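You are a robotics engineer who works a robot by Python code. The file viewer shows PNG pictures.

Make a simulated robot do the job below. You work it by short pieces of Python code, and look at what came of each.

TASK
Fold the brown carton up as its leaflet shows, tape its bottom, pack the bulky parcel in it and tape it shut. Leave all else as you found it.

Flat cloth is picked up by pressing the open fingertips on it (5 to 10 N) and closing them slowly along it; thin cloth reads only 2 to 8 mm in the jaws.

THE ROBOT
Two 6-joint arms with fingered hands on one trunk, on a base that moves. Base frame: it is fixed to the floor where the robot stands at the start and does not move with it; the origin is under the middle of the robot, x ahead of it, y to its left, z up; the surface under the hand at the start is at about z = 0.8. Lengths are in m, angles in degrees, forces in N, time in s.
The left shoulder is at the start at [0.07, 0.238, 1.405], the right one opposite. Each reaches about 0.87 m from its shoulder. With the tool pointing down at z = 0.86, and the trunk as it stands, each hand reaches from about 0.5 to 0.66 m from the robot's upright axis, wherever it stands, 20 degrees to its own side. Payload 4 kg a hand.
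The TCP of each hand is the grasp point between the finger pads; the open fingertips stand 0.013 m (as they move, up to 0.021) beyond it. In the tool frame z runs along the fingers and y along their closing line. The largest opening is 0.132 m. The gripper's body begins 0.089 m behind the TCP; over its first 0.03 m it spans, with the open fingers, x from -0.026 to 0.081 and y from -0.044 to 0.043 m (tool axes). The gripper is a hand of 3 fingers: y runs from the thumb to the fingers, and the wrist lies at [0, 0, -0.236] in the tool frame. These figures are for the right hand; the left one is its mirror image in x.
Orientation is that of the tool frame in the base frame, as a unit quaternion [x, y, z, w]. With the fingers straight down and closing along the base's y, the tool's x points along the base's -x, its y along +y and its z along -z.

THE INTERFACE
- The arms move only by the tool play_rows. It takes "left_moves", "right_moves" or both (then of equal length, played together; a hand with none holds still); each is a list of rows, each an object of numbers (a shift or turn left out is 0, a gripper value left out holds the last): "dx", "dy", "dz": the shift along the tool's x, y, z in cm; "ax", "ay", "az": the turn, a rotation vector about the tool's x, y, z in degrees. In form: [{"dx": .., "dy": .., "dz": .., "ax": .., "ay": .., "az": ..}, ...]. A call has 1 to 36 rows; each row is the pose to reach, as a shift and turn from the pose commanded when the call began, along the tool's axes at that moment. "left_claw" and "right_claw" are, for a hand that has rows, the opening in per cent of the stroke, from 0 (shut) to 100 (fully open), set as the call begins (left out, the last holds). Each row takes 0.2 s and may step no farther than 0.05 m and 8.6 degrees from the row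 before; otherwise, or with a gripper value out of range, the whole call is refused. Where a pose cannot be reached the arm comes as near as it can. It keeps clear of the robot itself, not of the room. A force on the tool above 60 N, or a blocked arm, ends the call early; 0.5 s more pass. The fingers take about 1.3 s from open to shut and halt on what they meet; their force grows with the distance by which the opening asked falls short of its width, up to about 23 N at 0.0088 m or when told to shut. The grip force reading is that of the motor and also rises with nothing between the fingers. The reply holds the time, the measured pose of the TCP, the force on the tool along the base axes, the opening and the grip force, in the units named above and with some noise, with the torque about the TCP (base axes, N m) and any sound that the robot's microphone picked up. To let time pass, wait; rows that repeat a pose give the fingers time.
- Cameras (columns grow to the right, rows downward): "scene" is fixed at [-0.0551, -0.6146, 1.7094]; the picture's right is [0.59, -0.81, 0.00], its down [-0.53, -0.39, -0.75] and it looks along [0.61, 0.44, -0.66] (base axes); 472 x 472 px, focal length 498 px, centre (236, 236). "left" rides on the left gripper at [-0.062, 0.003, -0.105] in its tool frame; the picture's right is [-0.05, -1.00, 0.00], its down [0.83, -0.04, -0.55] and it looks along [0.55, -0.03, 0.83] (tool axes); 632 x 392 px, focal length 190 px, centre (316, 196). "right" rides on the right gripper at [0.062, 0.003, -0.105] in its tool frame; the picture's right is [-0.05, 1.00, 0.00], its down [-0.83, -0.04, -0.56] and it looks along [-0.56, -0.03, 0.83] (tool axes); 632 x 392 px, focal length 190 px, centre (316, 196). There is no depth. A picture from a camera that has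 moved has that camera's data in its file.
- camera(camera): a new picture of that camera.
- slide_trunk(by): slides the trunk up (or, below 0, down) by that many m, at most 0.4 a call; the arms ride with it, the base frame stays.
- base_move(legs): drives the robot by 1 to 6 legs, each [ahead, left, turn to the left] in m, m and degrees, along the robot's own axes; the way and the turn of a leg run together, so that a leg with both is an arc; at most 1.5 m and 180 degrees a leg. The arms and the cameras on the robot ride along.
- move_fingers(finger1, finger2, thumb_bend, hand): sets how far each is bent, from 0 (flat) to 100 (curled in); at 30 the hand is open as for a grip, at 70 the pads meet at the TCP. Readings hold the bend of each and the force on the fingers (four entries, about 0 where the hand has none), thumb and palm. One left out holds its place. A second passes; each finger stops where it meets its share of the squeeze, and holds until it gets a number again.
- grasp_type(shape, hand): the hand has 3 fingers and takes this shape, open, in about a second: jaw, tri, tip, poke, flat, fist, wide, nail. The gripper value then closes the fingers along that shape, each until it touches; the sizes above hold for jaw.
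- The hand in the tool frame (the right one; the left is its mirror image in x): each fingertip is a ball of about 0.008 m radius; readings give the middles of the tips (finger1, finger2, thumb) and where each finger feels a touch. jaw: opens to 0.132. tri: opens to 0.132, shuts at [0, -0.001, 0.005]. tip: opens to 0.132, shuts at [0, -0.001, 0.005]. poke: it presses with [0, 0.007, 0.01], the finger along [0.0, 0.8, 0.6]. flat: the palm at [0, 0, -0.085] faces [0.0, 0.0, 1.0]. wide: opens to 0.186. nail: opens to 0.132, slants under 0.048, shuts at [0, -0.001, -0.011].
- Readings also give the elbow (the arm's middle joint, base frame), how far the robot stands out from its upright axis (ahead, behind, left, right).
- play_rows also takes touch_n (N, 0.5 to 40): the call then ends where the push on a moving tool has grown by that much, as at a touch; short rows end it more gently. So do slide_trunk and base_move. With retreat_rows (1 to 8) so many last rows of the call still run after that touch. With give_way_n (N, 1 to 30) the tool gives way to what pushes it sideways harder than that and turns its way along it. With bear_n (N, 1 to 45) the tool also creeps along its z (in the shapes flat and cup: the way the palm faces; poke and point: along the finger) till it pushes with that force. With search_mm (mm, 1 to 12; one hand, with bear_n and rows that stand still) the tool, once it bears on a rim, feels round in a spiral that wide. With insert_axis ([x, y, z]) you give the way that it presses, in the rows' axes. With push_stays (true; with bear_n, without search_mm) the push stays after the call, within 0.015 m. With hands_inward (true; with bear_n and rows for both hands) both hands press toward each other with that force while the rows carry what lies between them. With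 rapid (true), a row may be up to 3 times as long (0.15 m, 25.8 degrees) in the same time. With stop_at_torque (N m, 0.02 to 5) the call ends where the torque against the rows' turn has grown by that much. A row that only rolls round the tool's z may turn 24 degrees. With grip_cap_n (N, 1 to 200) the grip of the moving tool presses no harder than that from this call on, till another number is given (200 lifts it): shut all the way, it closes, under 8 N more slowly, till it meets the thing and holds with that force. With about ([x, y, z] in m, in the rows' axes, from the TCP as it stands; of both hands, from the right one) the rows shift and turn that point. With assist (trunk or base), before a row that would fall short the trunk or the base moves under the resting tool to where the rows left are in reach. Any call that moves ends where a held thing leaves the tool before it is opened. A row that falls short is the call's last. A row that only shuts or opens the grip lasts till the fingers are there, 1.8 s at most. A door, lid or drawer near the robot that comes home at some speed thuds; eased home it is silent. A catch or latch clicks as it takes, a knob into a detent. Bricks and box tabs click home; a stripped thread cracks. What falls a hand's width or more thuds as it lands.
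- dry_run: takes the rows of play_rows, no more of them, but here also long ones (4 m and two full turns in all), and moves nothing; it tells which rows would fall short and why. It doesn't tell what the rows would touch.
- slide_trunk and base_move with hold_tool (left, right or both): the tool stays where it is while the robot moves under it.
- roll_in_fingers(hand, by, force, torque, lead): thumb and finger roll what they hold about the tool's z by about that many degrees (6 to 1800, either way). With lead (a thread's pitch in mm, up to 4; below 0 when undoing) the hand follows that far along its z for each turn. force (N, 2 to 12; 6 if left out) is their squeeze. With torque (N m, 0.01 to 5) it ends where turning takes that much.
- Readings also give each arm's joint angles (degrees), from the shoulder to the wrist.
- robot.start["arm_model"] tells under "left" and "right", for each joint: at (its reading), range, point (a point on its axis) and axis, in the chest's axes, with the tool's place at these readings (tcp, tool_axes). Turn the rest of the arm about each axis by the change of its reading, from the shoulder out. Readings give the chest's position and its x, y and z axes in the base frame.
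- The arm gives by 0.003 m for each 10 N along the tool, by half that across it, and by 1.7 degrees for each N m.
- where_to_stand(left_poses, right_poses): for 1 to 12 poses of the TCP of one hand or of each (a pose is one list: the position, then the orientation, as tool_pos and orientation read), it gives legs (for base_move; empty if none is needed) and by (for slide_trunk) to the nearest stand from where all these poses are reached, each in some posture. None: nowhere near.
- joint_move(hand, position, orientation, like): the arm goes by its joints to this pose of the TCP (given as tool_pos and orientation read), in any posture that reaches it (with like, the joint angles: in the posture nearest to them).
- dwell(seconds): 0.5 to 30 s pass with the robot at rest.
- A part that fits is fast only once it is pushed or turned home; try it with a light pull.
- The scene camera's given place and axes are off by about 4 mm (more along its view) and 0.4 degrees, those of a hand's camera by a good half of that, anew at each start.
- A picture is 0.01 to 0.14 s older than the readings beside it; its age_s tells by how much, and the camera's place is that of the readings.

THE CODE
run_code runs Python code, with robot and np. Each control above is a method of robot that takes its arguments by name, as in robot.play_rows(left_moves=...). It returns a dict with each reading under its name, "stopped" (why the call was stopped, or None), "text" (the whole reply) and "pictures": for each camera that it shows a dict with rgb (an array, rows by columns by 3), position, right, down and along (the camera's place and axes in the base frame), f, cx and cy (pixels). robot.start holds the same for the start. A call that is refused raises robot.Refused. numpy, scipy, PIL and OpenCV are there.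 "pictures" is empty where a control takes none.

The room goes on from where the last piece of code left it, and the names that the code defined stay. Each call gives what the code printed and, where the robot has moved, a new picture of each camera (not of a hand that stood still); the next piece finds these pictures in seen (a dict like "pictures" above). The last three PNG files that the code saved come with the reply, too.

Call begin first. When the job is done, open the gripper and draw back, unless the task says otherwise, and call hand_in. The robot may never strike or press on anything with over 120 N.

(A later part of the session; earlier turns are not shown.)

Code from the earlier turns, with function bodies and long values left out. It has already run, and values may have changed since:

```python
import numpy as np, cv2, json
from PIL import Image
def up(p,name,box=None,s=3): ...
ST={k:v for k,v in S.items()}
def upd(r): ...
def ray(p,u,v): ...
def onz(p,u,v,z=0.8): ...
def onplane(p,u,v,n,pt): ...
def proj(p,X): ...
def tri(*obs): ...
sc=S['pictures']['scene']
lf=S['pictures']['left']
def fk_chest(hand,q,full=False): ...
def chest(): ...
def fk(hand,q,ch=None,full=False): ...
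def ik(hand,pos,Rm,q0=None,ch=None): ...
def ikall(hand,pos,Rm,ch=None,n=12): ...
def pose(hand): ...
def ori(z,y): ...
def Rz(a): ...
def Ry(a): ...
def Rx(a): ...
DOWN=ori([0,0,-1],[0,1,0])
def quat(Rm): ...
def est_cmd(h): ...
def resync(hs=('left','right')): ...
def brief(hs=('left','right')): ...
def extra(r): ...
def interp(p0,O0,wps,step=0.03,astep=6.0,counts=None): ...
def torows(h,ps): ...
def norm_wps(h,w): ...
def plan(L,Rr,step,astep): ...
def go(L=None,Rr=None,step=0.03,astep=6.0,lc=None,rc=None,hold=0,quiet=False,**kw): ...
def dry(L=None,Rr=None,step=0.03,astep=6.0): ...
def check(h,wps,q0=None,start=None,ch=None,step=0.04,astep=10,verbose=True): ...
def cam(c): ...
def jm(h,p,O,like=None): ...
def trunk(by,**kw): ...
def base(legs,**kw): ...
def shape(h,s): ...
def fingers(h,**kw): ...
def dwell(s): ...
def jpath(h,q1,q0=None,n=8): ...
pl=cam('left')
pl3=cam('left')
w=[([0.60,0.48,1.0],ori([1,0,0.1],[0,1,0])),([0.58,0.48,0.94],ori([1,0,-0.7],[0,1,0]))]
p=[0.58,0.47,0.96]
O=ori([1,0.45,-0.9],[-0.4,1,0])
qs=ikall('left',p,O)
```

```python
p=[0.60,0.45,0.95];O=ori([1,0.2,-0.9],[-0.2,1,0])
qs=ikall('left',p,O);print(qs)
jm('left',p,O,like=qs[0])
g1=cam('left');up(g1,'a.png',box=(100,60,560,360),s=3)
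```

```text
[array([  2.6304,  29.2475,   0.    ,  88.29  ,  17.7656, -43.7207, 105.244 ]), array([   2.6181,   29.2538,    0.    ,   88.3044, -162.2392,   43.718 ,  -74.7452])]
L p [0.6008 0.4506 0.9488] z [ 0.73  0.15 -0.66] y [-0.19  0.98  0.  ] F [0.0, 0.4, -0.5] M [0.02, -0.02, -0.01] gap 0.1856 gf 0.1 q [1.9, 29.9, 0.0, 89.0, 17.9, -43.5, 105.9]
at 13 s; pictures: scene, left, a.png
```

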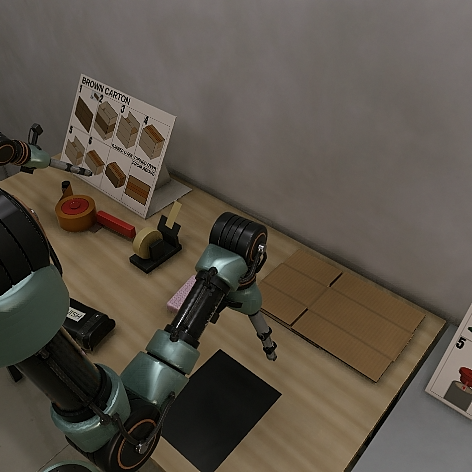

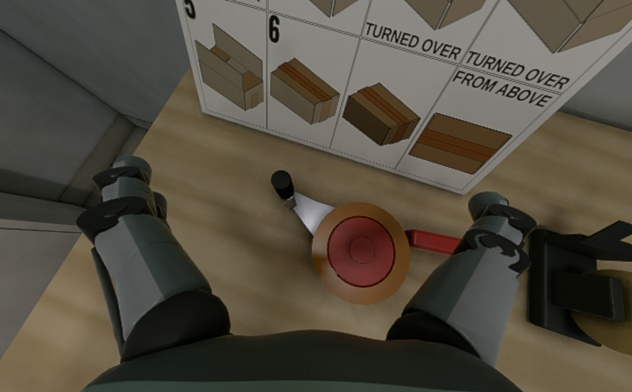

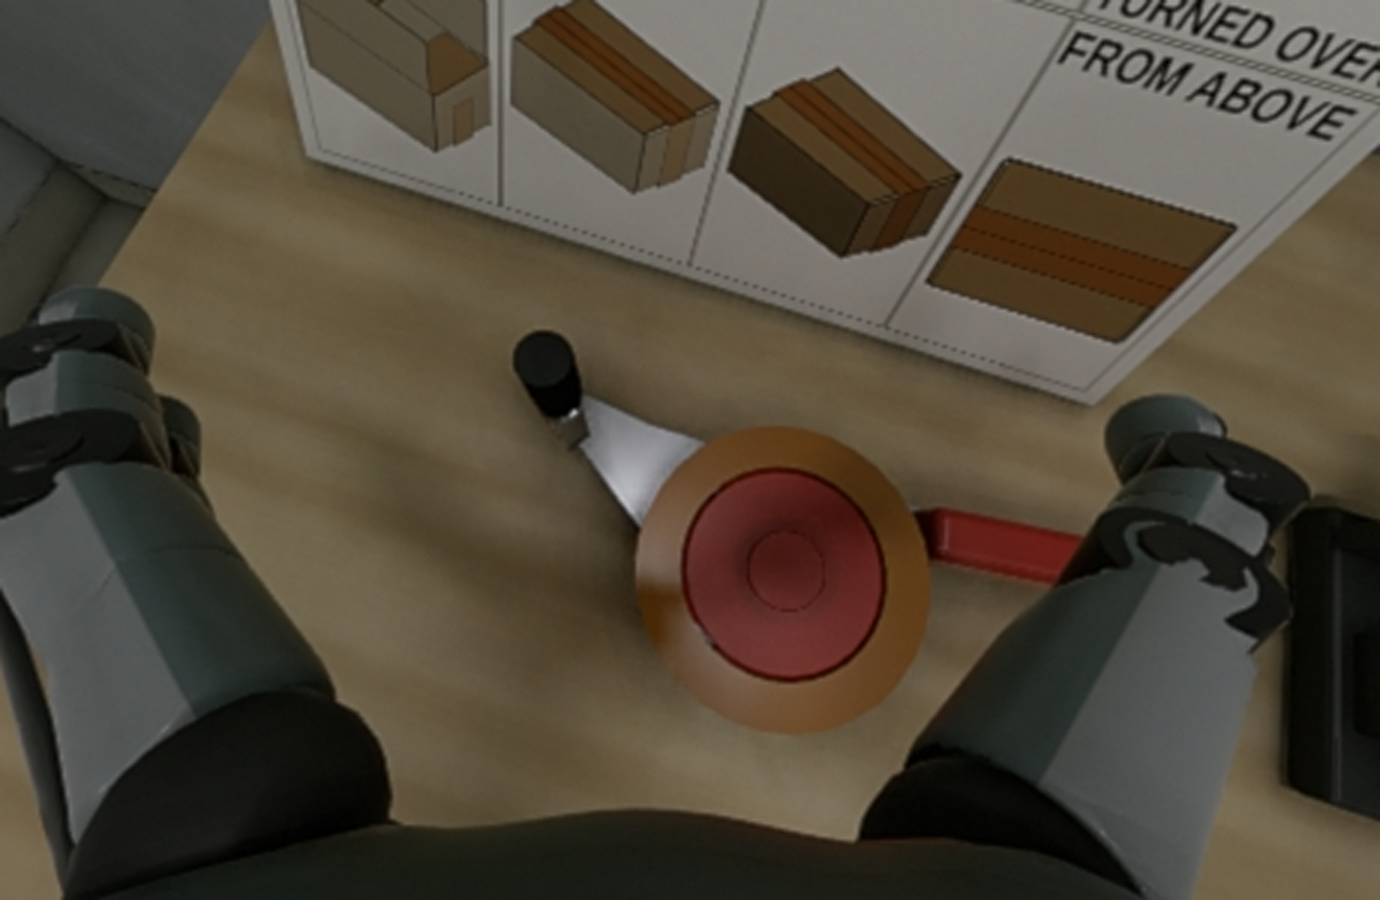

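```python
print('roller top',tri((g1,282,180),(lf,28,92),(sc,165/2.5,458/2.5)))
print('hub',tri((g1,100+786/3,60+571/3),(lf,272/2.2,303/2.2),(pl,662/2.2,680/2.2)))
w=[([0.625,0.52,0.90],ori([1,0.3,-0.8],[-0.3,1,0]))]
check('left',w)
go(L=w,touch_n=5)
g2=cam('left');up(g2,'a.png',box=(150,80,500,340),s=4)
```

```text
roller top (array([0.6292, 0.4935, 0.8579]), [1.2, 4.5, 1.8])
hub (array([0.5724, 0.3888, 0.8554]), [0.3, 0.2, 0.2])
left end q [ 11.  28.   0.  65.  19. -26. 101.] worst err 0.00 max jump 9
  >> left joints allow a turn about the tool's z of: [270.0, -70.0]
L p [0.6248 0.5192 0.9003] z [ 0.76  0.23 -0.61] y [-0.28  0.96  0.  ] F [-0.8, 0.1, -0.4] M [0.01, 0.01, -0.02] gap 0.1856 gf 0.0 q [9.8, 28.6, 0.0, 66.1, 19.6, -26.7, 101.3]
at 18 s; pictures: scene, left, a.png
```

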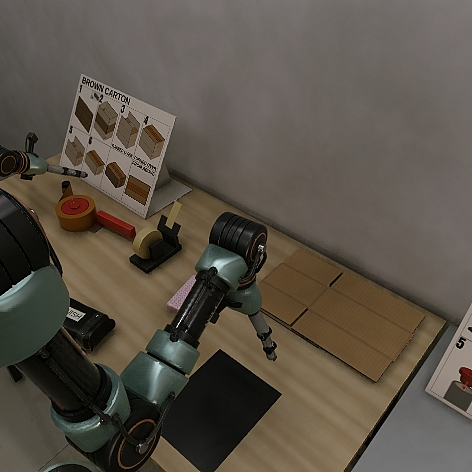

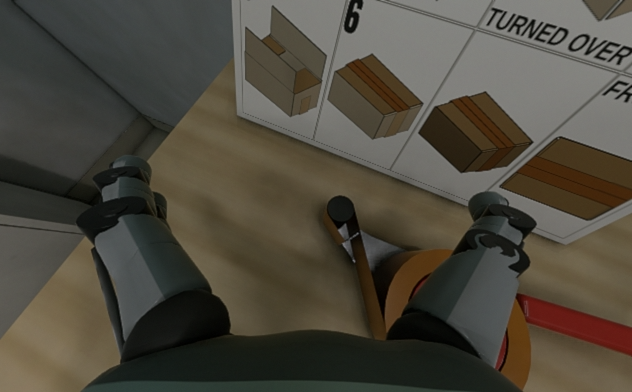

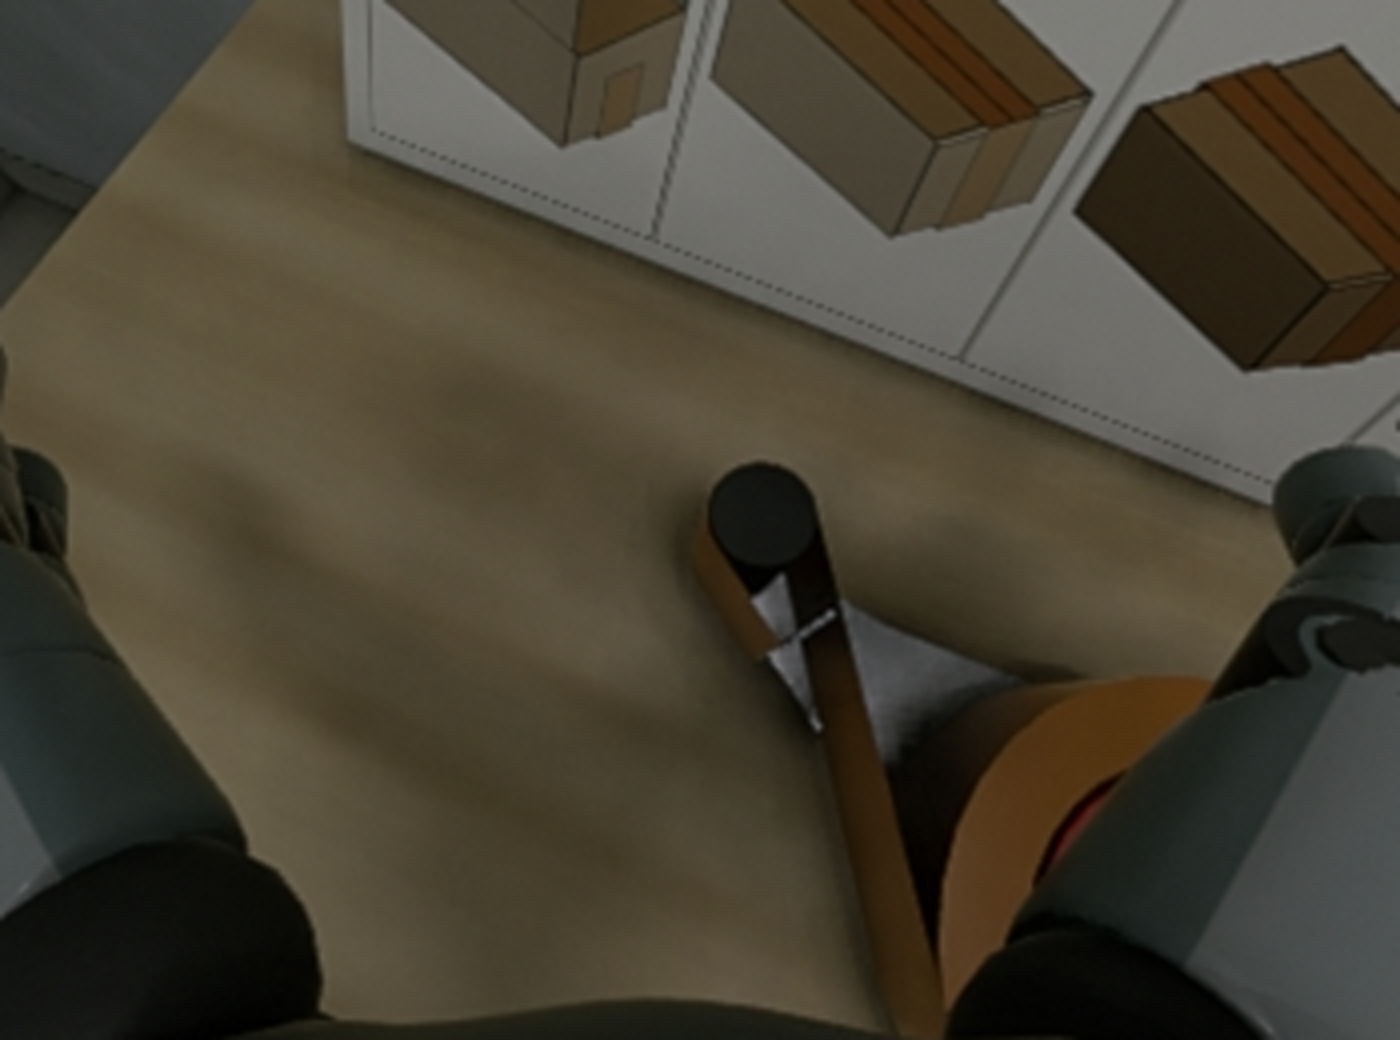

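```python
go(L=[([0.60,0.50,0.94],None),([0.56,0.47,0.915],ori([1,0.1,-0.35],[-0.1,1,0]))],touch_n=5)
g3=cam('left');up(g3,'a.png',box=(150,100,500,340),s=4)
go(L=[([0.58,0.40,0.96],ori([1,0.1,-0.8],[-0.1,1,0])),([0.62,0.30,0.96],ori([1,0.0,-1.0],[0,1,0]))])
g4=cam('left');up(g4,'b.png',box=(80,80,560,360),s=3)
```

```text
  >> left joints allow a turn about the tool's z of: [340.0, -90.0]
L p [0.5614 0.4694 0.9143] z [ 0.94  0.1  -0.33] y [-0.11  0.99 -0.  ] F [-0.6, 0.6, 0.0] M [0.01, -0.05, 0.0] gap 0.1856 gf 0.1 q [-9.7, 30.0, 0.0, 77.9, 13.4, 1.2, 108.1]
  >> left joints allow a turn about the tool's z of: [260.0, -80.0]
L p [0.6215 0.3007 0.9622] z [ 0.71  0.   -0.7 ] y [-0.01  1.   -0.  ] F [-0.1, 0.0, -0.4] M [0.04, 0.02, 0.01] gap 0.1856 gf 0.0 q [6.6, 10.8, 0.0, 94.8, 9.8, -56.0, 91.6]
at 25 s; pictures: scene, left, a.png, b.png
```

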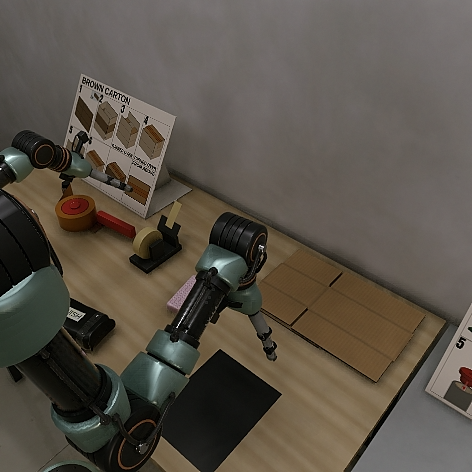

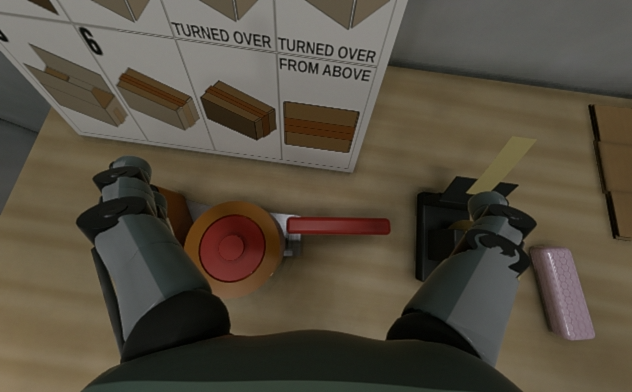

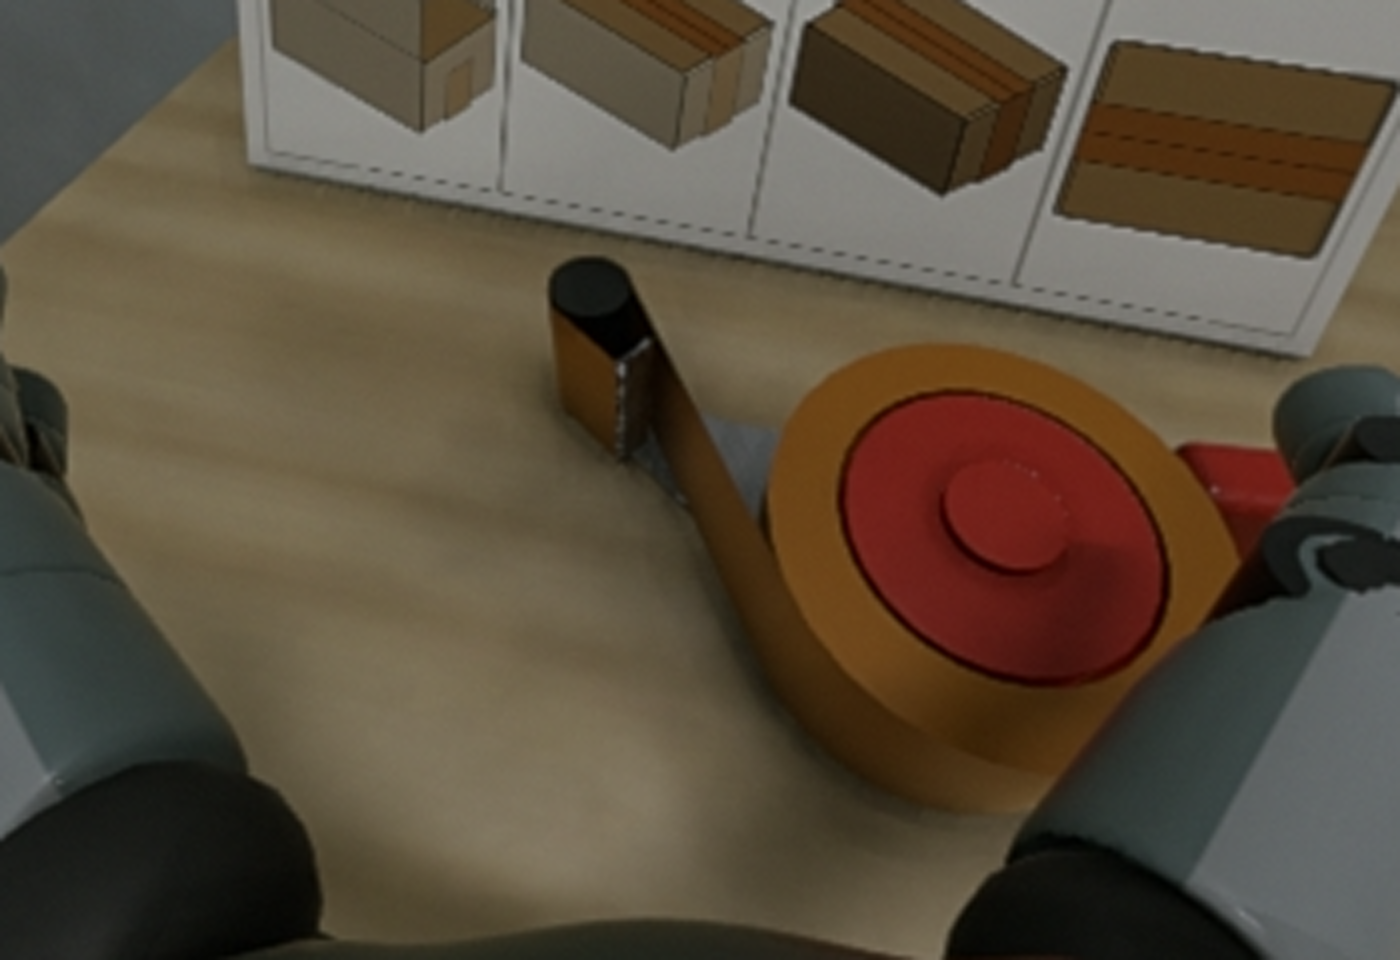

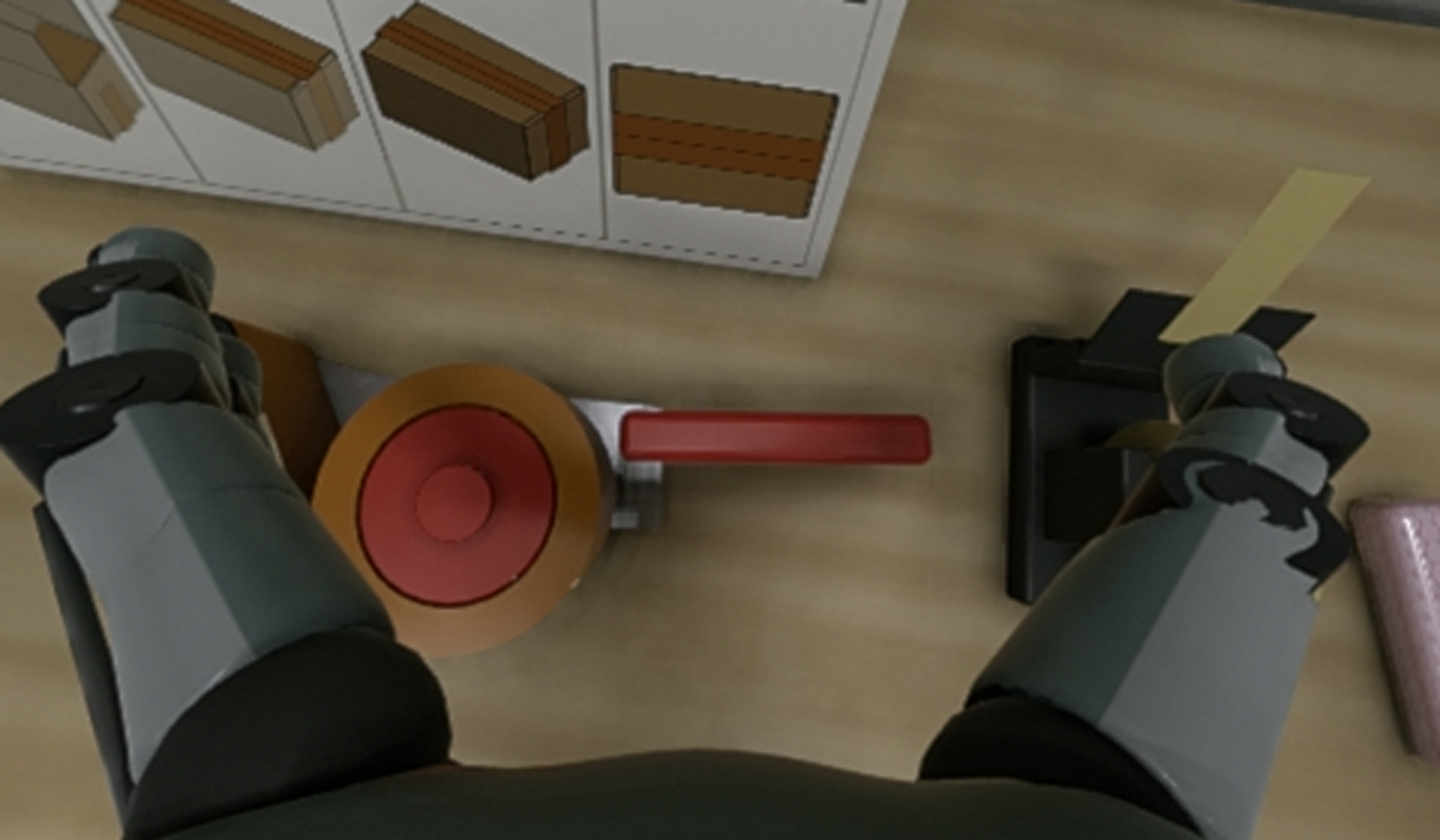

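```python
A=lambda u,v:(g2,150+u/4,80+v/4)
B=lambda u,v:(g3,150+u/4,100+v/4)
C=lambda u,v:(g4,80+u/3,80+v/3)
D=lambda u,v:(g1,100+u/3,60+v/3)
E=lambda u,v:(lf,u/2.2,v/2.2)
print('roller top',tri(A(762,515),B(590,286),D(543,358)))
print('blade edge top',tri(A(762,658),B(620,362)))
print('blade base top',tri(A(834,611),B(650,340)))
print('hub',tri(B(1007,516),C(455,503),D(786,571)))
print('roller r',np.linalg.norm(onz(*A(709,515),0.857)-onz(*A(815,515),0.857))/2)
print('roll r',np.linalg.norm(onz(*D(637,580),0.851)-onz(*D(930,580),0.851))/2, onz(*D(784,580),0.851))
print('handle end',tri(C(930,440),E(548,262)))
print('handle root',tri(C(622,438),E(352,262)))
for z in (0.83,0.84):
  print(z,[onz(*C(u,v),z) for u,v in [(625,411),(625,462),(928,416),(928,464)]])
print('plate',[onz(*C(u,v),0.802) for u,v in [(662,405),(665,527),(320,358)]],[onz(*A(u,v),0.802) for u,v in [(820,730),(845,600),(1010,675)]])
go(L=[([0.55,0.20,1.0],ori([0.6,-0.1,-1.0],[0,1,0])),([0.44,0.08,0.95],ori([0.5,-0.3,-1.0],[0.3,1,0]))])
g5=cam('left');up(g5,'a.png',s=2.2)
```

```text
roller top (array([0.6306, 0.4962, 0.8521]), [0.2, 0.6, 0.7])
blade edge top (array([0.6019, 0.4859, 0.8543]), [2.9, 2.3])
blade base top (array([0.6153, 0.4766, 0.8508]), [1.1, 0.9])
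hub (array([0.5724, 0.3889, 0.8549]), [0.5, 0.3, 0.4])
roller r 0.011384473252544582
roll r 0.05376904172764082 [0.5697 0.3877 0.851 ]
handle end (array([0.6052, 0.1959, 0.8286]), [0.5, 0.5])
handle root (array([0.6002, 0.3302, 0.8422]), [0.2, 0.2])
0.83 [array([0.6121, 0.3311, 0.83  ]), array([0.5903, 0.3295, 0.83  ]), array([0.6162, 0.1973, 0.83  ]), array([0.5953, 0.198 , 0.83  ])]
0.84 [array([0.6112, 0.33  , 0.84  ]), array([0.5904, 0.3284, 0.84  ]), array([0.6152, 0.2016, 0.84  ]), array([0.5951, 0.2023, 0.84  ])]
plate [array([0.6182, 0.3165, 0.802 ]), array([0.5615, 0.3117, 0.802 ]), array([0.633 , 0.4828, 0.802 ])] [array([0.5945, 0.4614, 0.802 ]), array([0.63  , 0.4633, 0.802 ]), array([0.6247, 0.4152, 0.802 ])]
  >> left hand out of reach, approached as far as the arm can: row 7 (row 7: the arm would meet the robot's body; short by 0.008 m and 1.0 degrees)
  >> left joints allow a turn about the tool's z of: [250.0, -90.0]
  !! left off by 0.1227 m 13.1 deg
L p [0.5199 0.1655 0.9868] z [ 0.5  -0.13 -0.86] y [ 0.13  0.99 -0.08] F [0.8, -0.9, 0.2] M [0.02, 0.01, 0.01] gap 0.1856 gf 0.0 q [0.0, -10.6, 0.0, 114.2, -1.5, -84.3, 80.9]
at 28 s; pictures: scene, left, a.png
```

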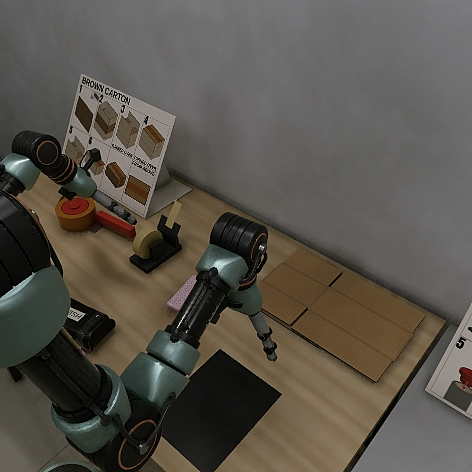

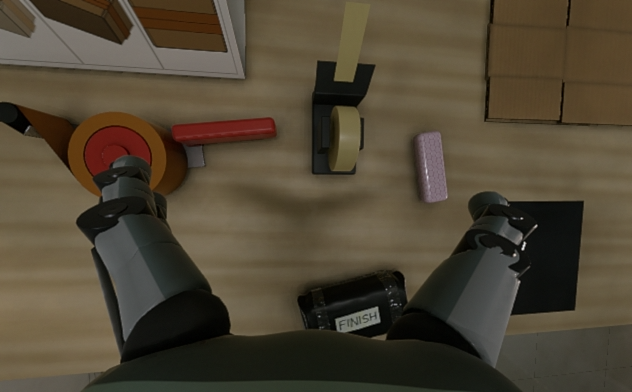

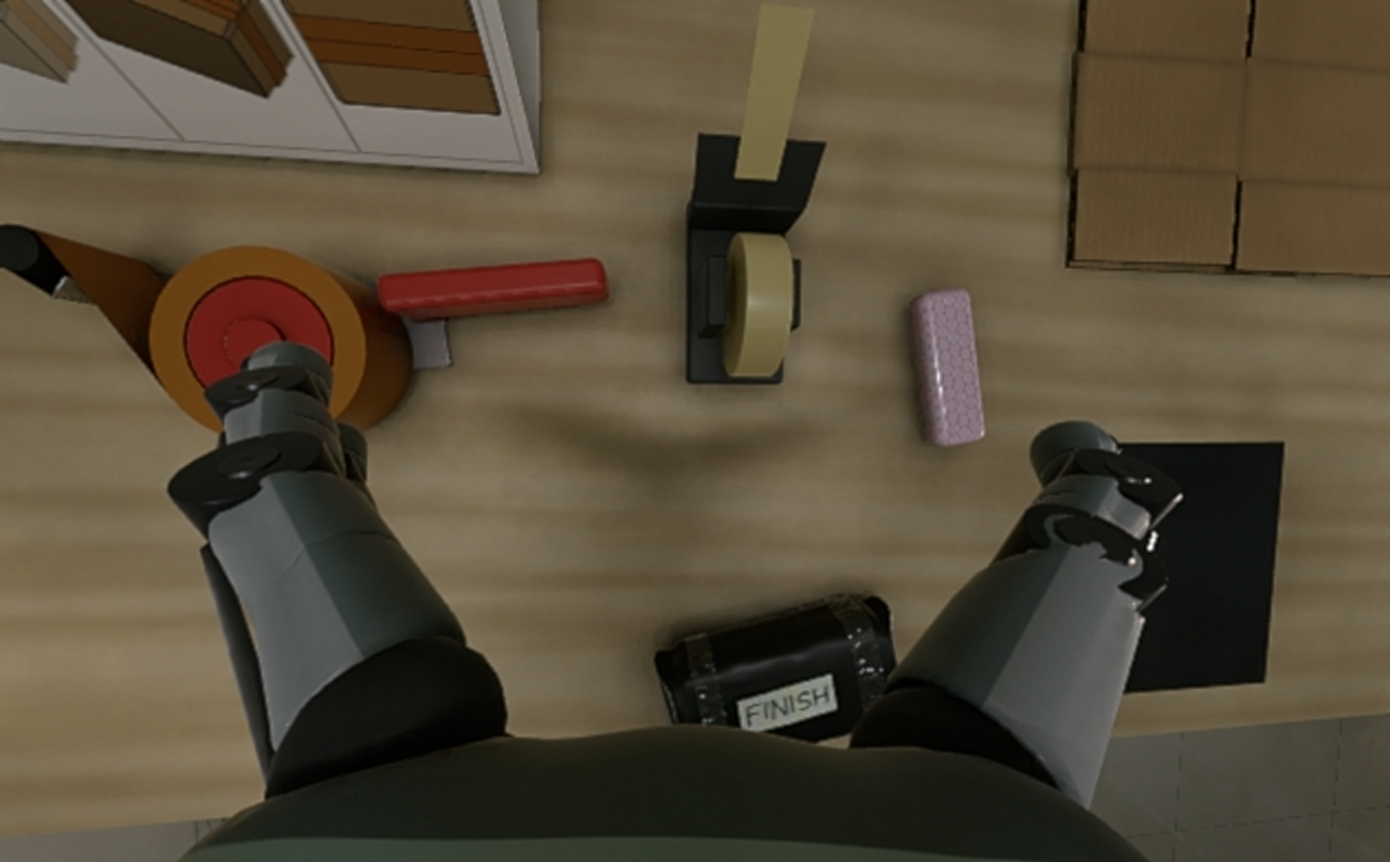

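```python
go(L=([0.52,0.28,1.02],ori([0.5,0.0,-0.86],[0,1,0])))
shape('right','wide')
w=[([0.60,-0.33,0.96],DOWN)]
check('right',w)
go(Rr=w)
c1=cam('right');up(c1['rgb'][::-1,::-1],'a.png',s=2.2)
w=[([0.56,-0.33,0.86],ori([0.3,0,-1],[0,1,0]))]
check('right',w)
go(Rr=w)
c2=cam('right');up(c2['rgb'][::-1,::-1],'b.png',s=2.2)
```

```text
>> left joints allow a turn about the tool's z of: [260.0, -70.0]
L p [0.5202 0.2778 1.0183] z [ 0.5   0.   -0.86] y [-0.  1. -0.] F [0.4, 0.3, -0.1] M [0.02, 0.02, -0.02] gap 0.1856 gf 0.0 q [2.3, 11.6, 0.0, 118.2, 10.2, -89.8, 95.6]
right end q [ 38.  11.   0.  61.   9. -99. -95.] worst err 0.00 max jump 13
  >> right joints allow a turn about the tool's z of: [260.0, -70.0]
R p [ 0.5986 -0.3295  0.9624] z [-0.  0. -1.] y [0. 1. 0.] F [0.3, -1.0, 0.9] M [0.0, 0.03, 0.01] gap 0.1851 gf 0.1 q [36.6, 10.9, 0.0, 63.9, 8.9, -100.9, -94.9]
right end q [ 14.  13.   0.  76.  13. -74. -93.] worst err 0.00 max jump 10
  >> right joints allow a turn about the tool's z of: [260.0, -80.0]
R p [ 0.5581 -0.331   0.8604] z [ 0.28 -0.   -0.96] y [ 0.  1. -0.] F [-0.2, 0.3, 0.5] M [0.02, -0.03, -0.01] gap 0.1851 gf 0.1 q [13.9, 12.8, 0.0, 77.5, 13.2, -75.1, -92.8]
at 33 s; pictures: scene, right, left, a.png, b.png
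```

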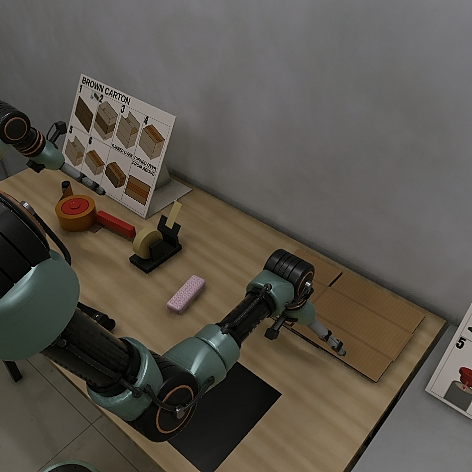

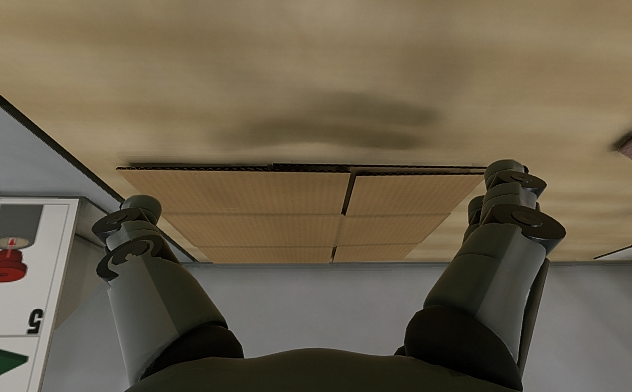

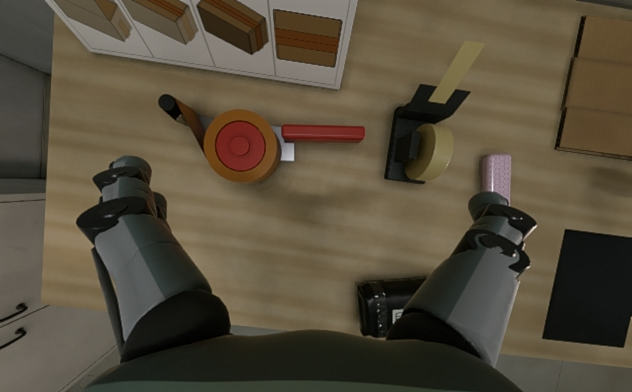

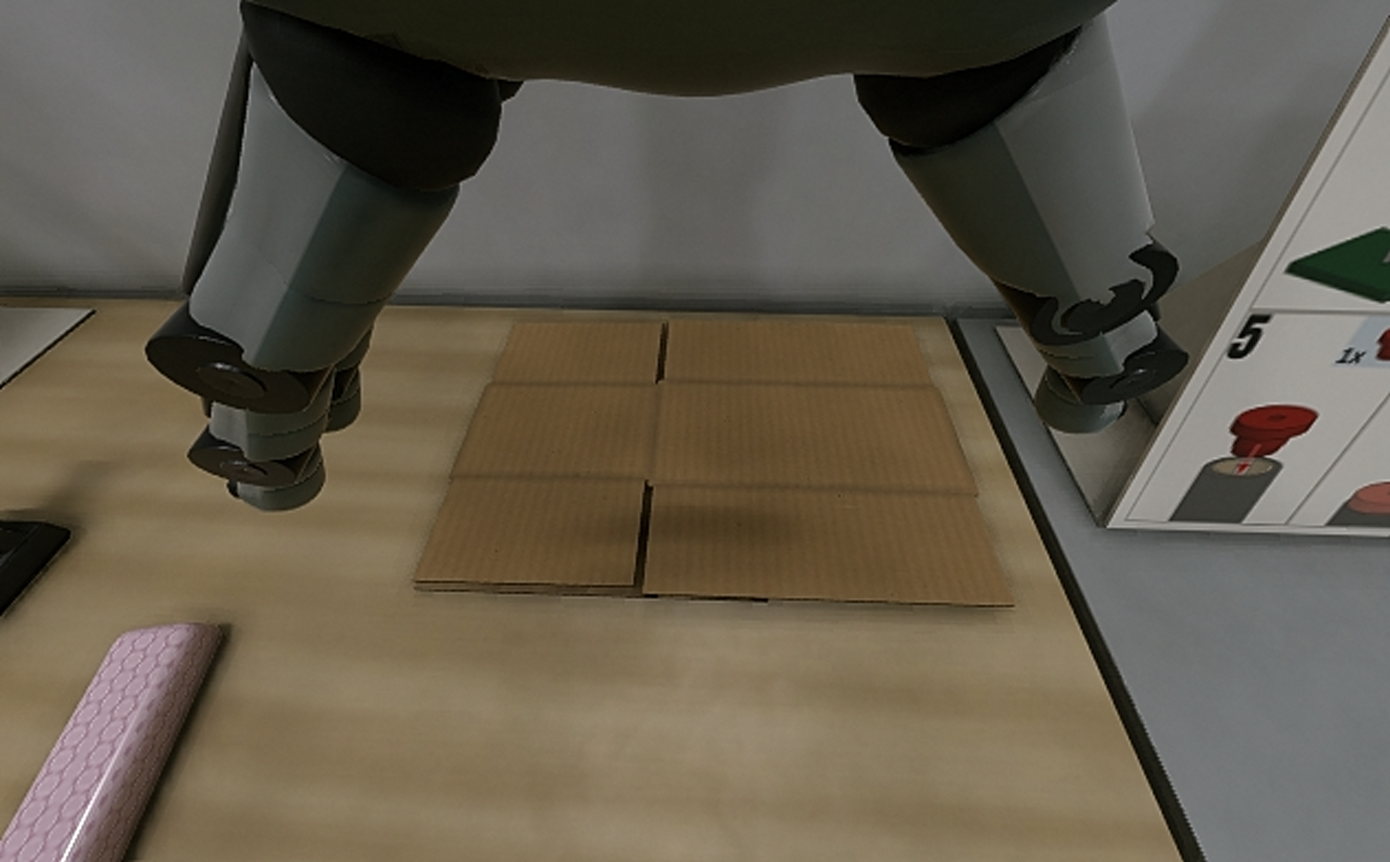

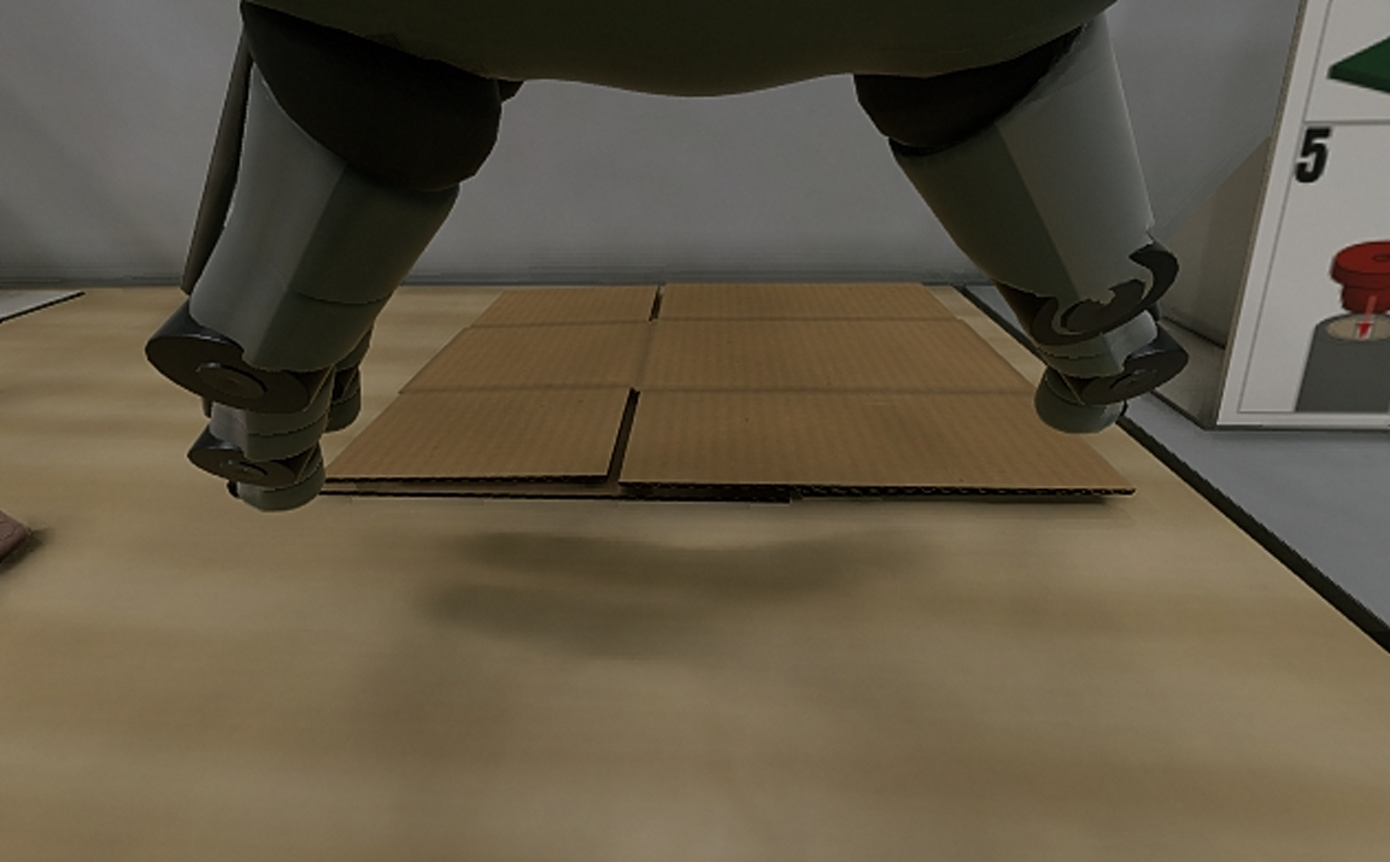

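```python
F1=lambda u,v:(c1,632-u/2.2,392-v/2.2)
F2=lambda u,v:(c2,632-u/2.2,392-v/2.2)
Sc=lambda u,v:(sc,u/2.5,v/2.5)
pts=dict(nr=[F1(1013,603),F2(1135,489),Sc(940,951)],fr=[F1(910,325),F2(921,283),Sc(1063,788)],fl=[F1(513,323),F2(502,290),Sc(750,622)],
 slot_n_in=[F1(648,481),F2(635,389),Sc(768,772)],slot_f_in=[F1(660,381),F2(654,319),Sc(826,714)],slot_n_long=[F1(643,594),F2(620,483)],slot_n_short=[F1(633,584),F2(607,476)],
 cr_nl=[F1(449,477),F2(399,392)],cr_fl=[F1(487,384),F2(467,327)],cr_fr=[F1(936,385),F2(962,320)],botslot=[F1(765,602),F2(790,502)],tabfr=[F1(945,318),F2(955,286),Sc(1115,803)])
for k,v in pts.items(): print(k,tri(*v))
print('nl',onz(*F1(415,580),0.81),'cr_nr',onz(*F1(977,494),0.81))
print('table right edge',onz(*F1(1178,860)),onz(*F1(1060,590)))
print('table front edge',onz(g5,1110/2.2,738/2.2),onz(g5,1389/2.2,715/2.2),onz(g5,5/2.2,835/2.2))
print('mat',[onz(g5,u/2.2,v/2.2) for u,v in [(1283,442),(1266,682)]])
up(c2['rgb'][::-1,::-1],'a.png',box=(130,190,530,250),s=4)
```

```text
nr (array([ 0.5785, -0.5115,  0.8129]), [0.5, 1.2, 0.3])
fr (array([ 0.8097, -0.5316,  0.8115]), [0.8, 0.5, 0.6])
fl (array([ 0.8365, -0.1771,  0.8086]), [0.5, 1.5, 1.4])
slot_n_in (array([ 0.6673, -0.3006,  0.8114]), [0.9, 0.6, 0.8])
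slot_f_in (array([ 0.7612, -0.3093,  0.8106]), [1.2, 0.4, 0.9])
slot_n_long (array([ 0.5948, -0.2988,  0.8127]), [0.0, 0.0])
slot_n_short (array([ 0.6012, -0.2924,  0.8108]), [0.1, 0.2])
cr_nl (array([ 0.6808, -0.1615,  0.808 ]), [0.0, 0.0])
cr_fl (array([ 0.7646, -0.1697,  0.8084]), [0.3, 0.4])
cr_fr (array([ 0.7433, -0.5307,  0.8096]), [0.5, 0.6])
botslot (array([ 0.5887, -0.3716,  0.8021]), [0.6, 0.7])
tabfr (array([ 0.8303, -0.5764,  0.8002]), [0.4, 0.3, 0.2])
nl [ 0.6104 -0.1615  0.81  ] cr_nr [ 0.6483 -0.5219  0.81  ]
table right edge [ 0.4691 -0.5436  0.8   ] [ 0.587 -0.553  0.8  ]
table front edge [ 0.203  -0.1923  0.8   ] [ 0.1758 -0.4879  0.8   ] [0.2741 0.6258 0.8   ]
mat [array([ 0.4467, -0.3652,  0.8   ]), array([ 0.2296, -0.3509,  0.8   ])]
at 33 s; pictures: a.png
```

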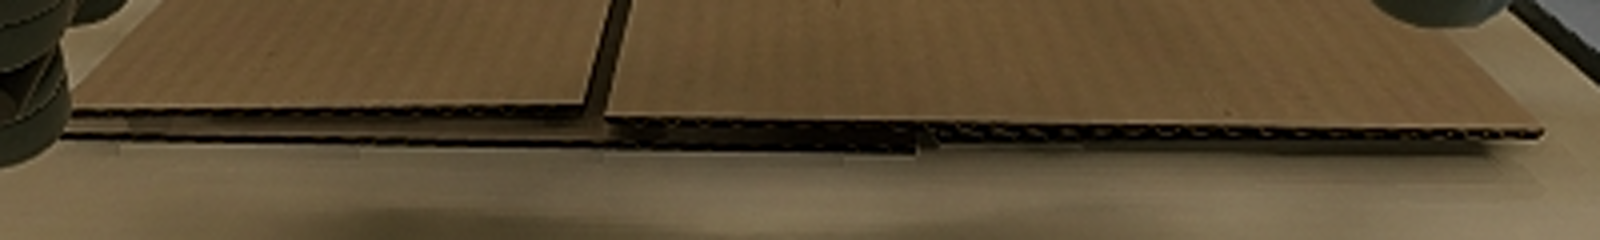

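```python
TA=-5.0
RT=Rz(TA)
def W(u,v,z): return RT@np.array([u,v,z],float)
def T(p): return (RT.T@np.array(p,float).T).T
def OW(z,y): return RT@ori(z,y)
go(Rr=([0.55,-0.25,1.0],ori([0.5,0,-1],[0,1,0])))
ims=[]
def snap(box=(200,170,400,370)):
    p=cam('right');return p['rgb'][::2,::2]
for s in ['jaw','tri','tip','poke','flat','fist','nail']:
    shape('right',s);print(s,ST['right_fingertips'],ST['right_bend']);ims.append(snap())
shape('right','jaw')
for b in [0,15,30,50,70,85,100]:
    fingers('right',finger1=b,finger2=b,thumb_bend=min(b,30));print(b,ST['right_fingertips'],ST['right_bend'])
    if b in(0,100): ims.append(snap())
Image.fromarray(np.vstack([np.hstack(ims[i:i+3]) for i in (0,3,6)])).save('a.png')
shape('right','jaw')
```

```text
>> right joints allow a turn about the tool's z of: [260.0, -80.0]
R p [ 0.551  -0.2484  1.0003] z [ 0.45  0.   -0.9 ] y [-0.  1.  0.] F [-0.5, -0.4, 0.1] M [0.0, 0.04, 0.01] gap 0.1851 gf 0.0 q [8.8, 2.7, 0.0, 108.8, 2.6, -91.1, -89.0]
jaw [[0.0129, 0.0745, 0.0046], [-0.0125, 0.0749, 0.0051], [-0.0001, -0.0756, 0.0042]] [29.0, 29.0, 18.0]
tri [[0.0125, 0.0737, 0.0043], [-0.0119, 0.0735, 0.0056], [-0.0004, -0.0742, 0.0041]] [30.0, 30.0, 29.0]
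tip [[0.0125, 0.0737, 0.0043], [-0.0119, 0.0735, 0.0056], [-0.0004, -0.0742, 0.0041]] [30.0, 30.0, 29.0]
poke [[0.0119, 0.0149, -0.0179], [-0.0121, 0.0154, -0.0179], [-0.0002, 0.0274, -0.0142]] [73.0, 73.0, 100.0]
flat [[0.0125, 0.0116, 0.0138], [-0.012, 0.0113, 0.0144], [0.0003, 0.0196, 0.0027]] [64.0, 64.0, 16.0]
fist [[0.0111, -0.0345, -0.0745], [-0.0121, -0.0348, -0.0746], [-0.0001, 0.0066, -0.0028]] [100.0, 100.0, 89.0]
nail [[0.0119, -0.0464, -0.051], [-0.0121, -0.0474, -0.0506], [-0.0001, -0.0412, 0.014]] [100.0, 100.0, 28.0]
0 [[0.0117, -0.0524, -0.0571], [-0.012, -0.0544, -0.0569], [-0.0004, -0.0596, 0.0102]] [100.0, 100.0, 28.0]
15 [[0.0121, -0.0569, -0.0606], [-0.012, -0.0583, -0.0599], [-0.0003, -0.0719, 0.0053]] [100.0, 100.0, 25.0]
30 [[0.0124, -0.0573, -0.0575], [-0.0119, -0.0583, -0.0572], [0.0001, -0.0648, 0.008]] [100.0, 100.0, 29.0]
50 [[0.0124, -0.0573, -0.0575], [-0.0121, -0.0567, -0.0569], [0.0, -0.0645, 0.0089]] [100.0, 100.0, 29.0]
70 [[0.0119, -0.0561, -0.0569], [-0.0121, -0.0567, -0.0569], [0.0, -0.0646, 0.0091]] [100.0, 100.0, 29.0]
85 [[0.0119, -0.0534, -0.0604], [-0.0116, -0.0539, -0.0602], [0.0001, -0.0633, 0.0098]] [100.0, 100.0, 29.0]
100 [[0.012, -0.0512, -0.0596], [-0.0119, -0.0511, -0.0609], [-0.0002, -0.0588, 0.0096]] [100.0, 100.0, 29.0]
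at 52 s; pictures: scene, right, a.png
```

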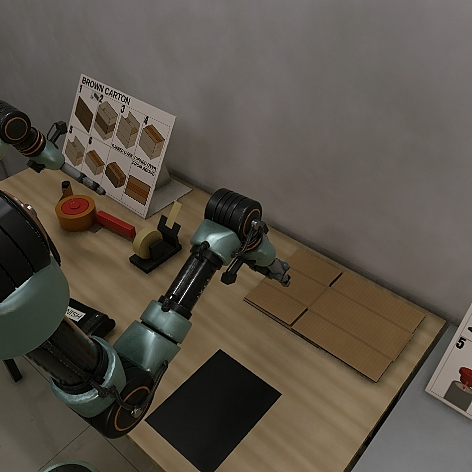

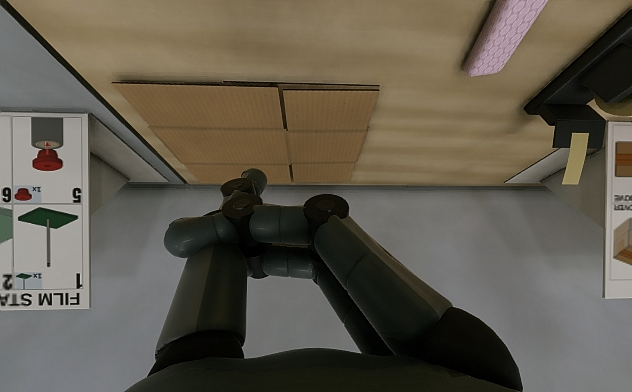

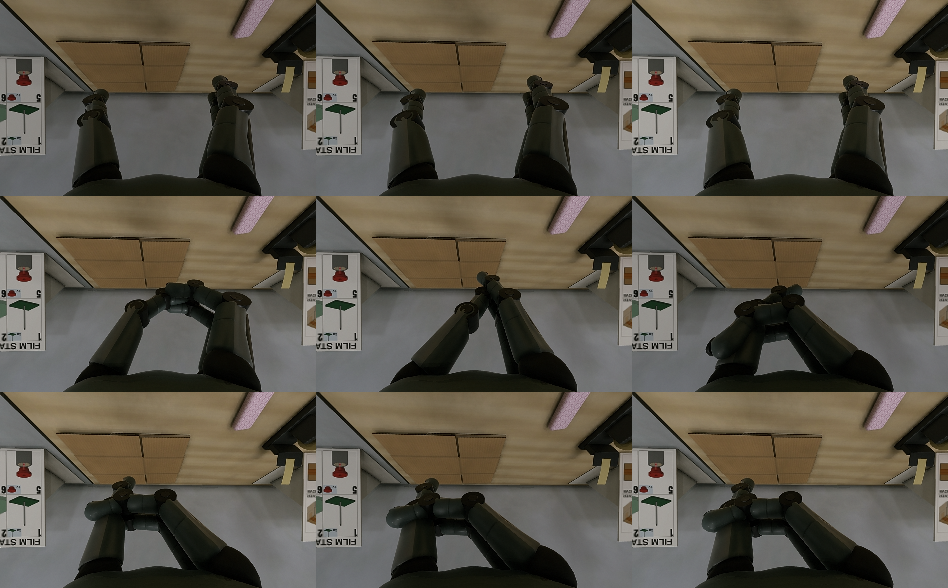

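```python
def fs(h): print(h,ST[h+'_shape'],'tips',ST[h+'_fingertips'],'bend',ST[h+'_bend'],'ff',ST[h+'_finger forces'],'gap',ST[h+'_finger_gap'])
fs('right')
print(ST['text'])
fingers('right',thumb_bend=70);fs('right')
dwell(1);fs('right')
fingers('right',finger1=30,finger2=30);fs('right')
dwell(1);fs('right')
```

```text
right jaw tips [[0.0123, -0.0483, -0.0512], [-0.0123, -0.0488, -0.0509], [-0.0005, -0.0431, 0.0133]] bend [100.0, 100.0, 30.0] ff [0.0, 0.0, 0.0, 0.0, 0.0, 0.0] gap 0.0582
t: 51.5
left_tool_pos: [0.5209, 0.2778, 1.0196]
left_orientation: [-0.002, 0.966, 0.0, 0.26]
left_contact_force: [0.8, 0.4, 0.1]
left_moment: [-0.02, 0.0, -0.03]
left_finger_gap: 0.1856
left_grasp_force: 0.1
left_shape: wide
left_bend: [3.0, 3.0, 0.0]
left_finger forces: [0.0, 0.0, 0.0, 0.0, 0.0, 0.0]
left_fingertips: [[-0.0118, 0.1026, -0.0123], [0.0121, 0.102, -0.0121], [0.0003, -0.102, -0.0144]]
left_joint angles: [2.3, 11.4, 0.0, 118.3, 10.0, -89.9, 95.5]
left_elbow: [0.1128, 0.3024, 1.0895]
right_tool_pos: [0.5509, -0.2486, 1.0005]
right_orientation: [0.0, 0.973, -0.002, 0.231]
right_contact_force: [-0.1, 0.4, -0.2]
right_moment: [0.01, 0.0, -0.03]
right_finger_gap: 0.0582
right_grasp_force: 0.1
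right_shape: jaw
right_bend: [100.0, 100.0, 30.0]
right_finger forces: [0.0, 0.0, 0.0, 0.0, 0.0, 0.0]
right_fingertips: [[0.0123, -0.0483, -0.0512], [-0.0123, -0.0488, -0.0509], [-0.0005, -0.0431, 0.0133]]
right_joint angles: [8.6, 2.4, 0.0, 109.0, 2.0, -90.8, -89.3]
right_elbow: [0.1496, -0.2511, 1.092]
trunk travel left (down, up): [-0.85, 0.09]
robot x, y, heading: [-0.0027, -0.001, 0.2]
stands out: [0.568, 0.235, 0.39, 0.308]
chest position: [0.0013, -0.0009, 1.4047]
chest axes: [[1.0, 0.0, -0.002], [0.0, 1.0, -0.0001], [0.002, 0.0001, 1.0]]
right fingers tips [[0.0126, 0.0669, 0.008], [-0.0121, 0.0668, 0.0078], [0.0005, -0.0157, 0.0078]] bend [34.0, 34.0, 70.0] ff [0.1, 0.0, 0.1, 0.0, 0.1, 0.0] gap 0.0685
right fingers tips [[0.0123, 0.0683, 0.0075], [-0.0122, 0.0686, 0.0076], [0.0002, -0.009, 0.0048]] bend [33.0, 33.0, 70.0] ff [0.0, 0.1, 0.1, 0.1, 0.0, 0.0] gap 0.0623
right fingers tips [[0.0128, 0.0732, 0.0061], [-0.012, 0.0734, 0.0048], [0.0002, -0.009, 0.0048]] bend [30.0, 30.0, 70.0] ff [0.1, 0.1, 0.0, 0.0, 0.0, 0.1] gap 0.0678
right fingers tips [[0.0128, 0.0732, 0.0061], [-0.012, 0.0734, 0.0048], [0.0002, -0.009, 0.0048]] bend [30.0, 30.0, 70.0] ff [0.0, 0.1, 0.1, 0.0, 0.1, 0.0] gap 0.0679
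at 58 s; pictures: scene, right
```

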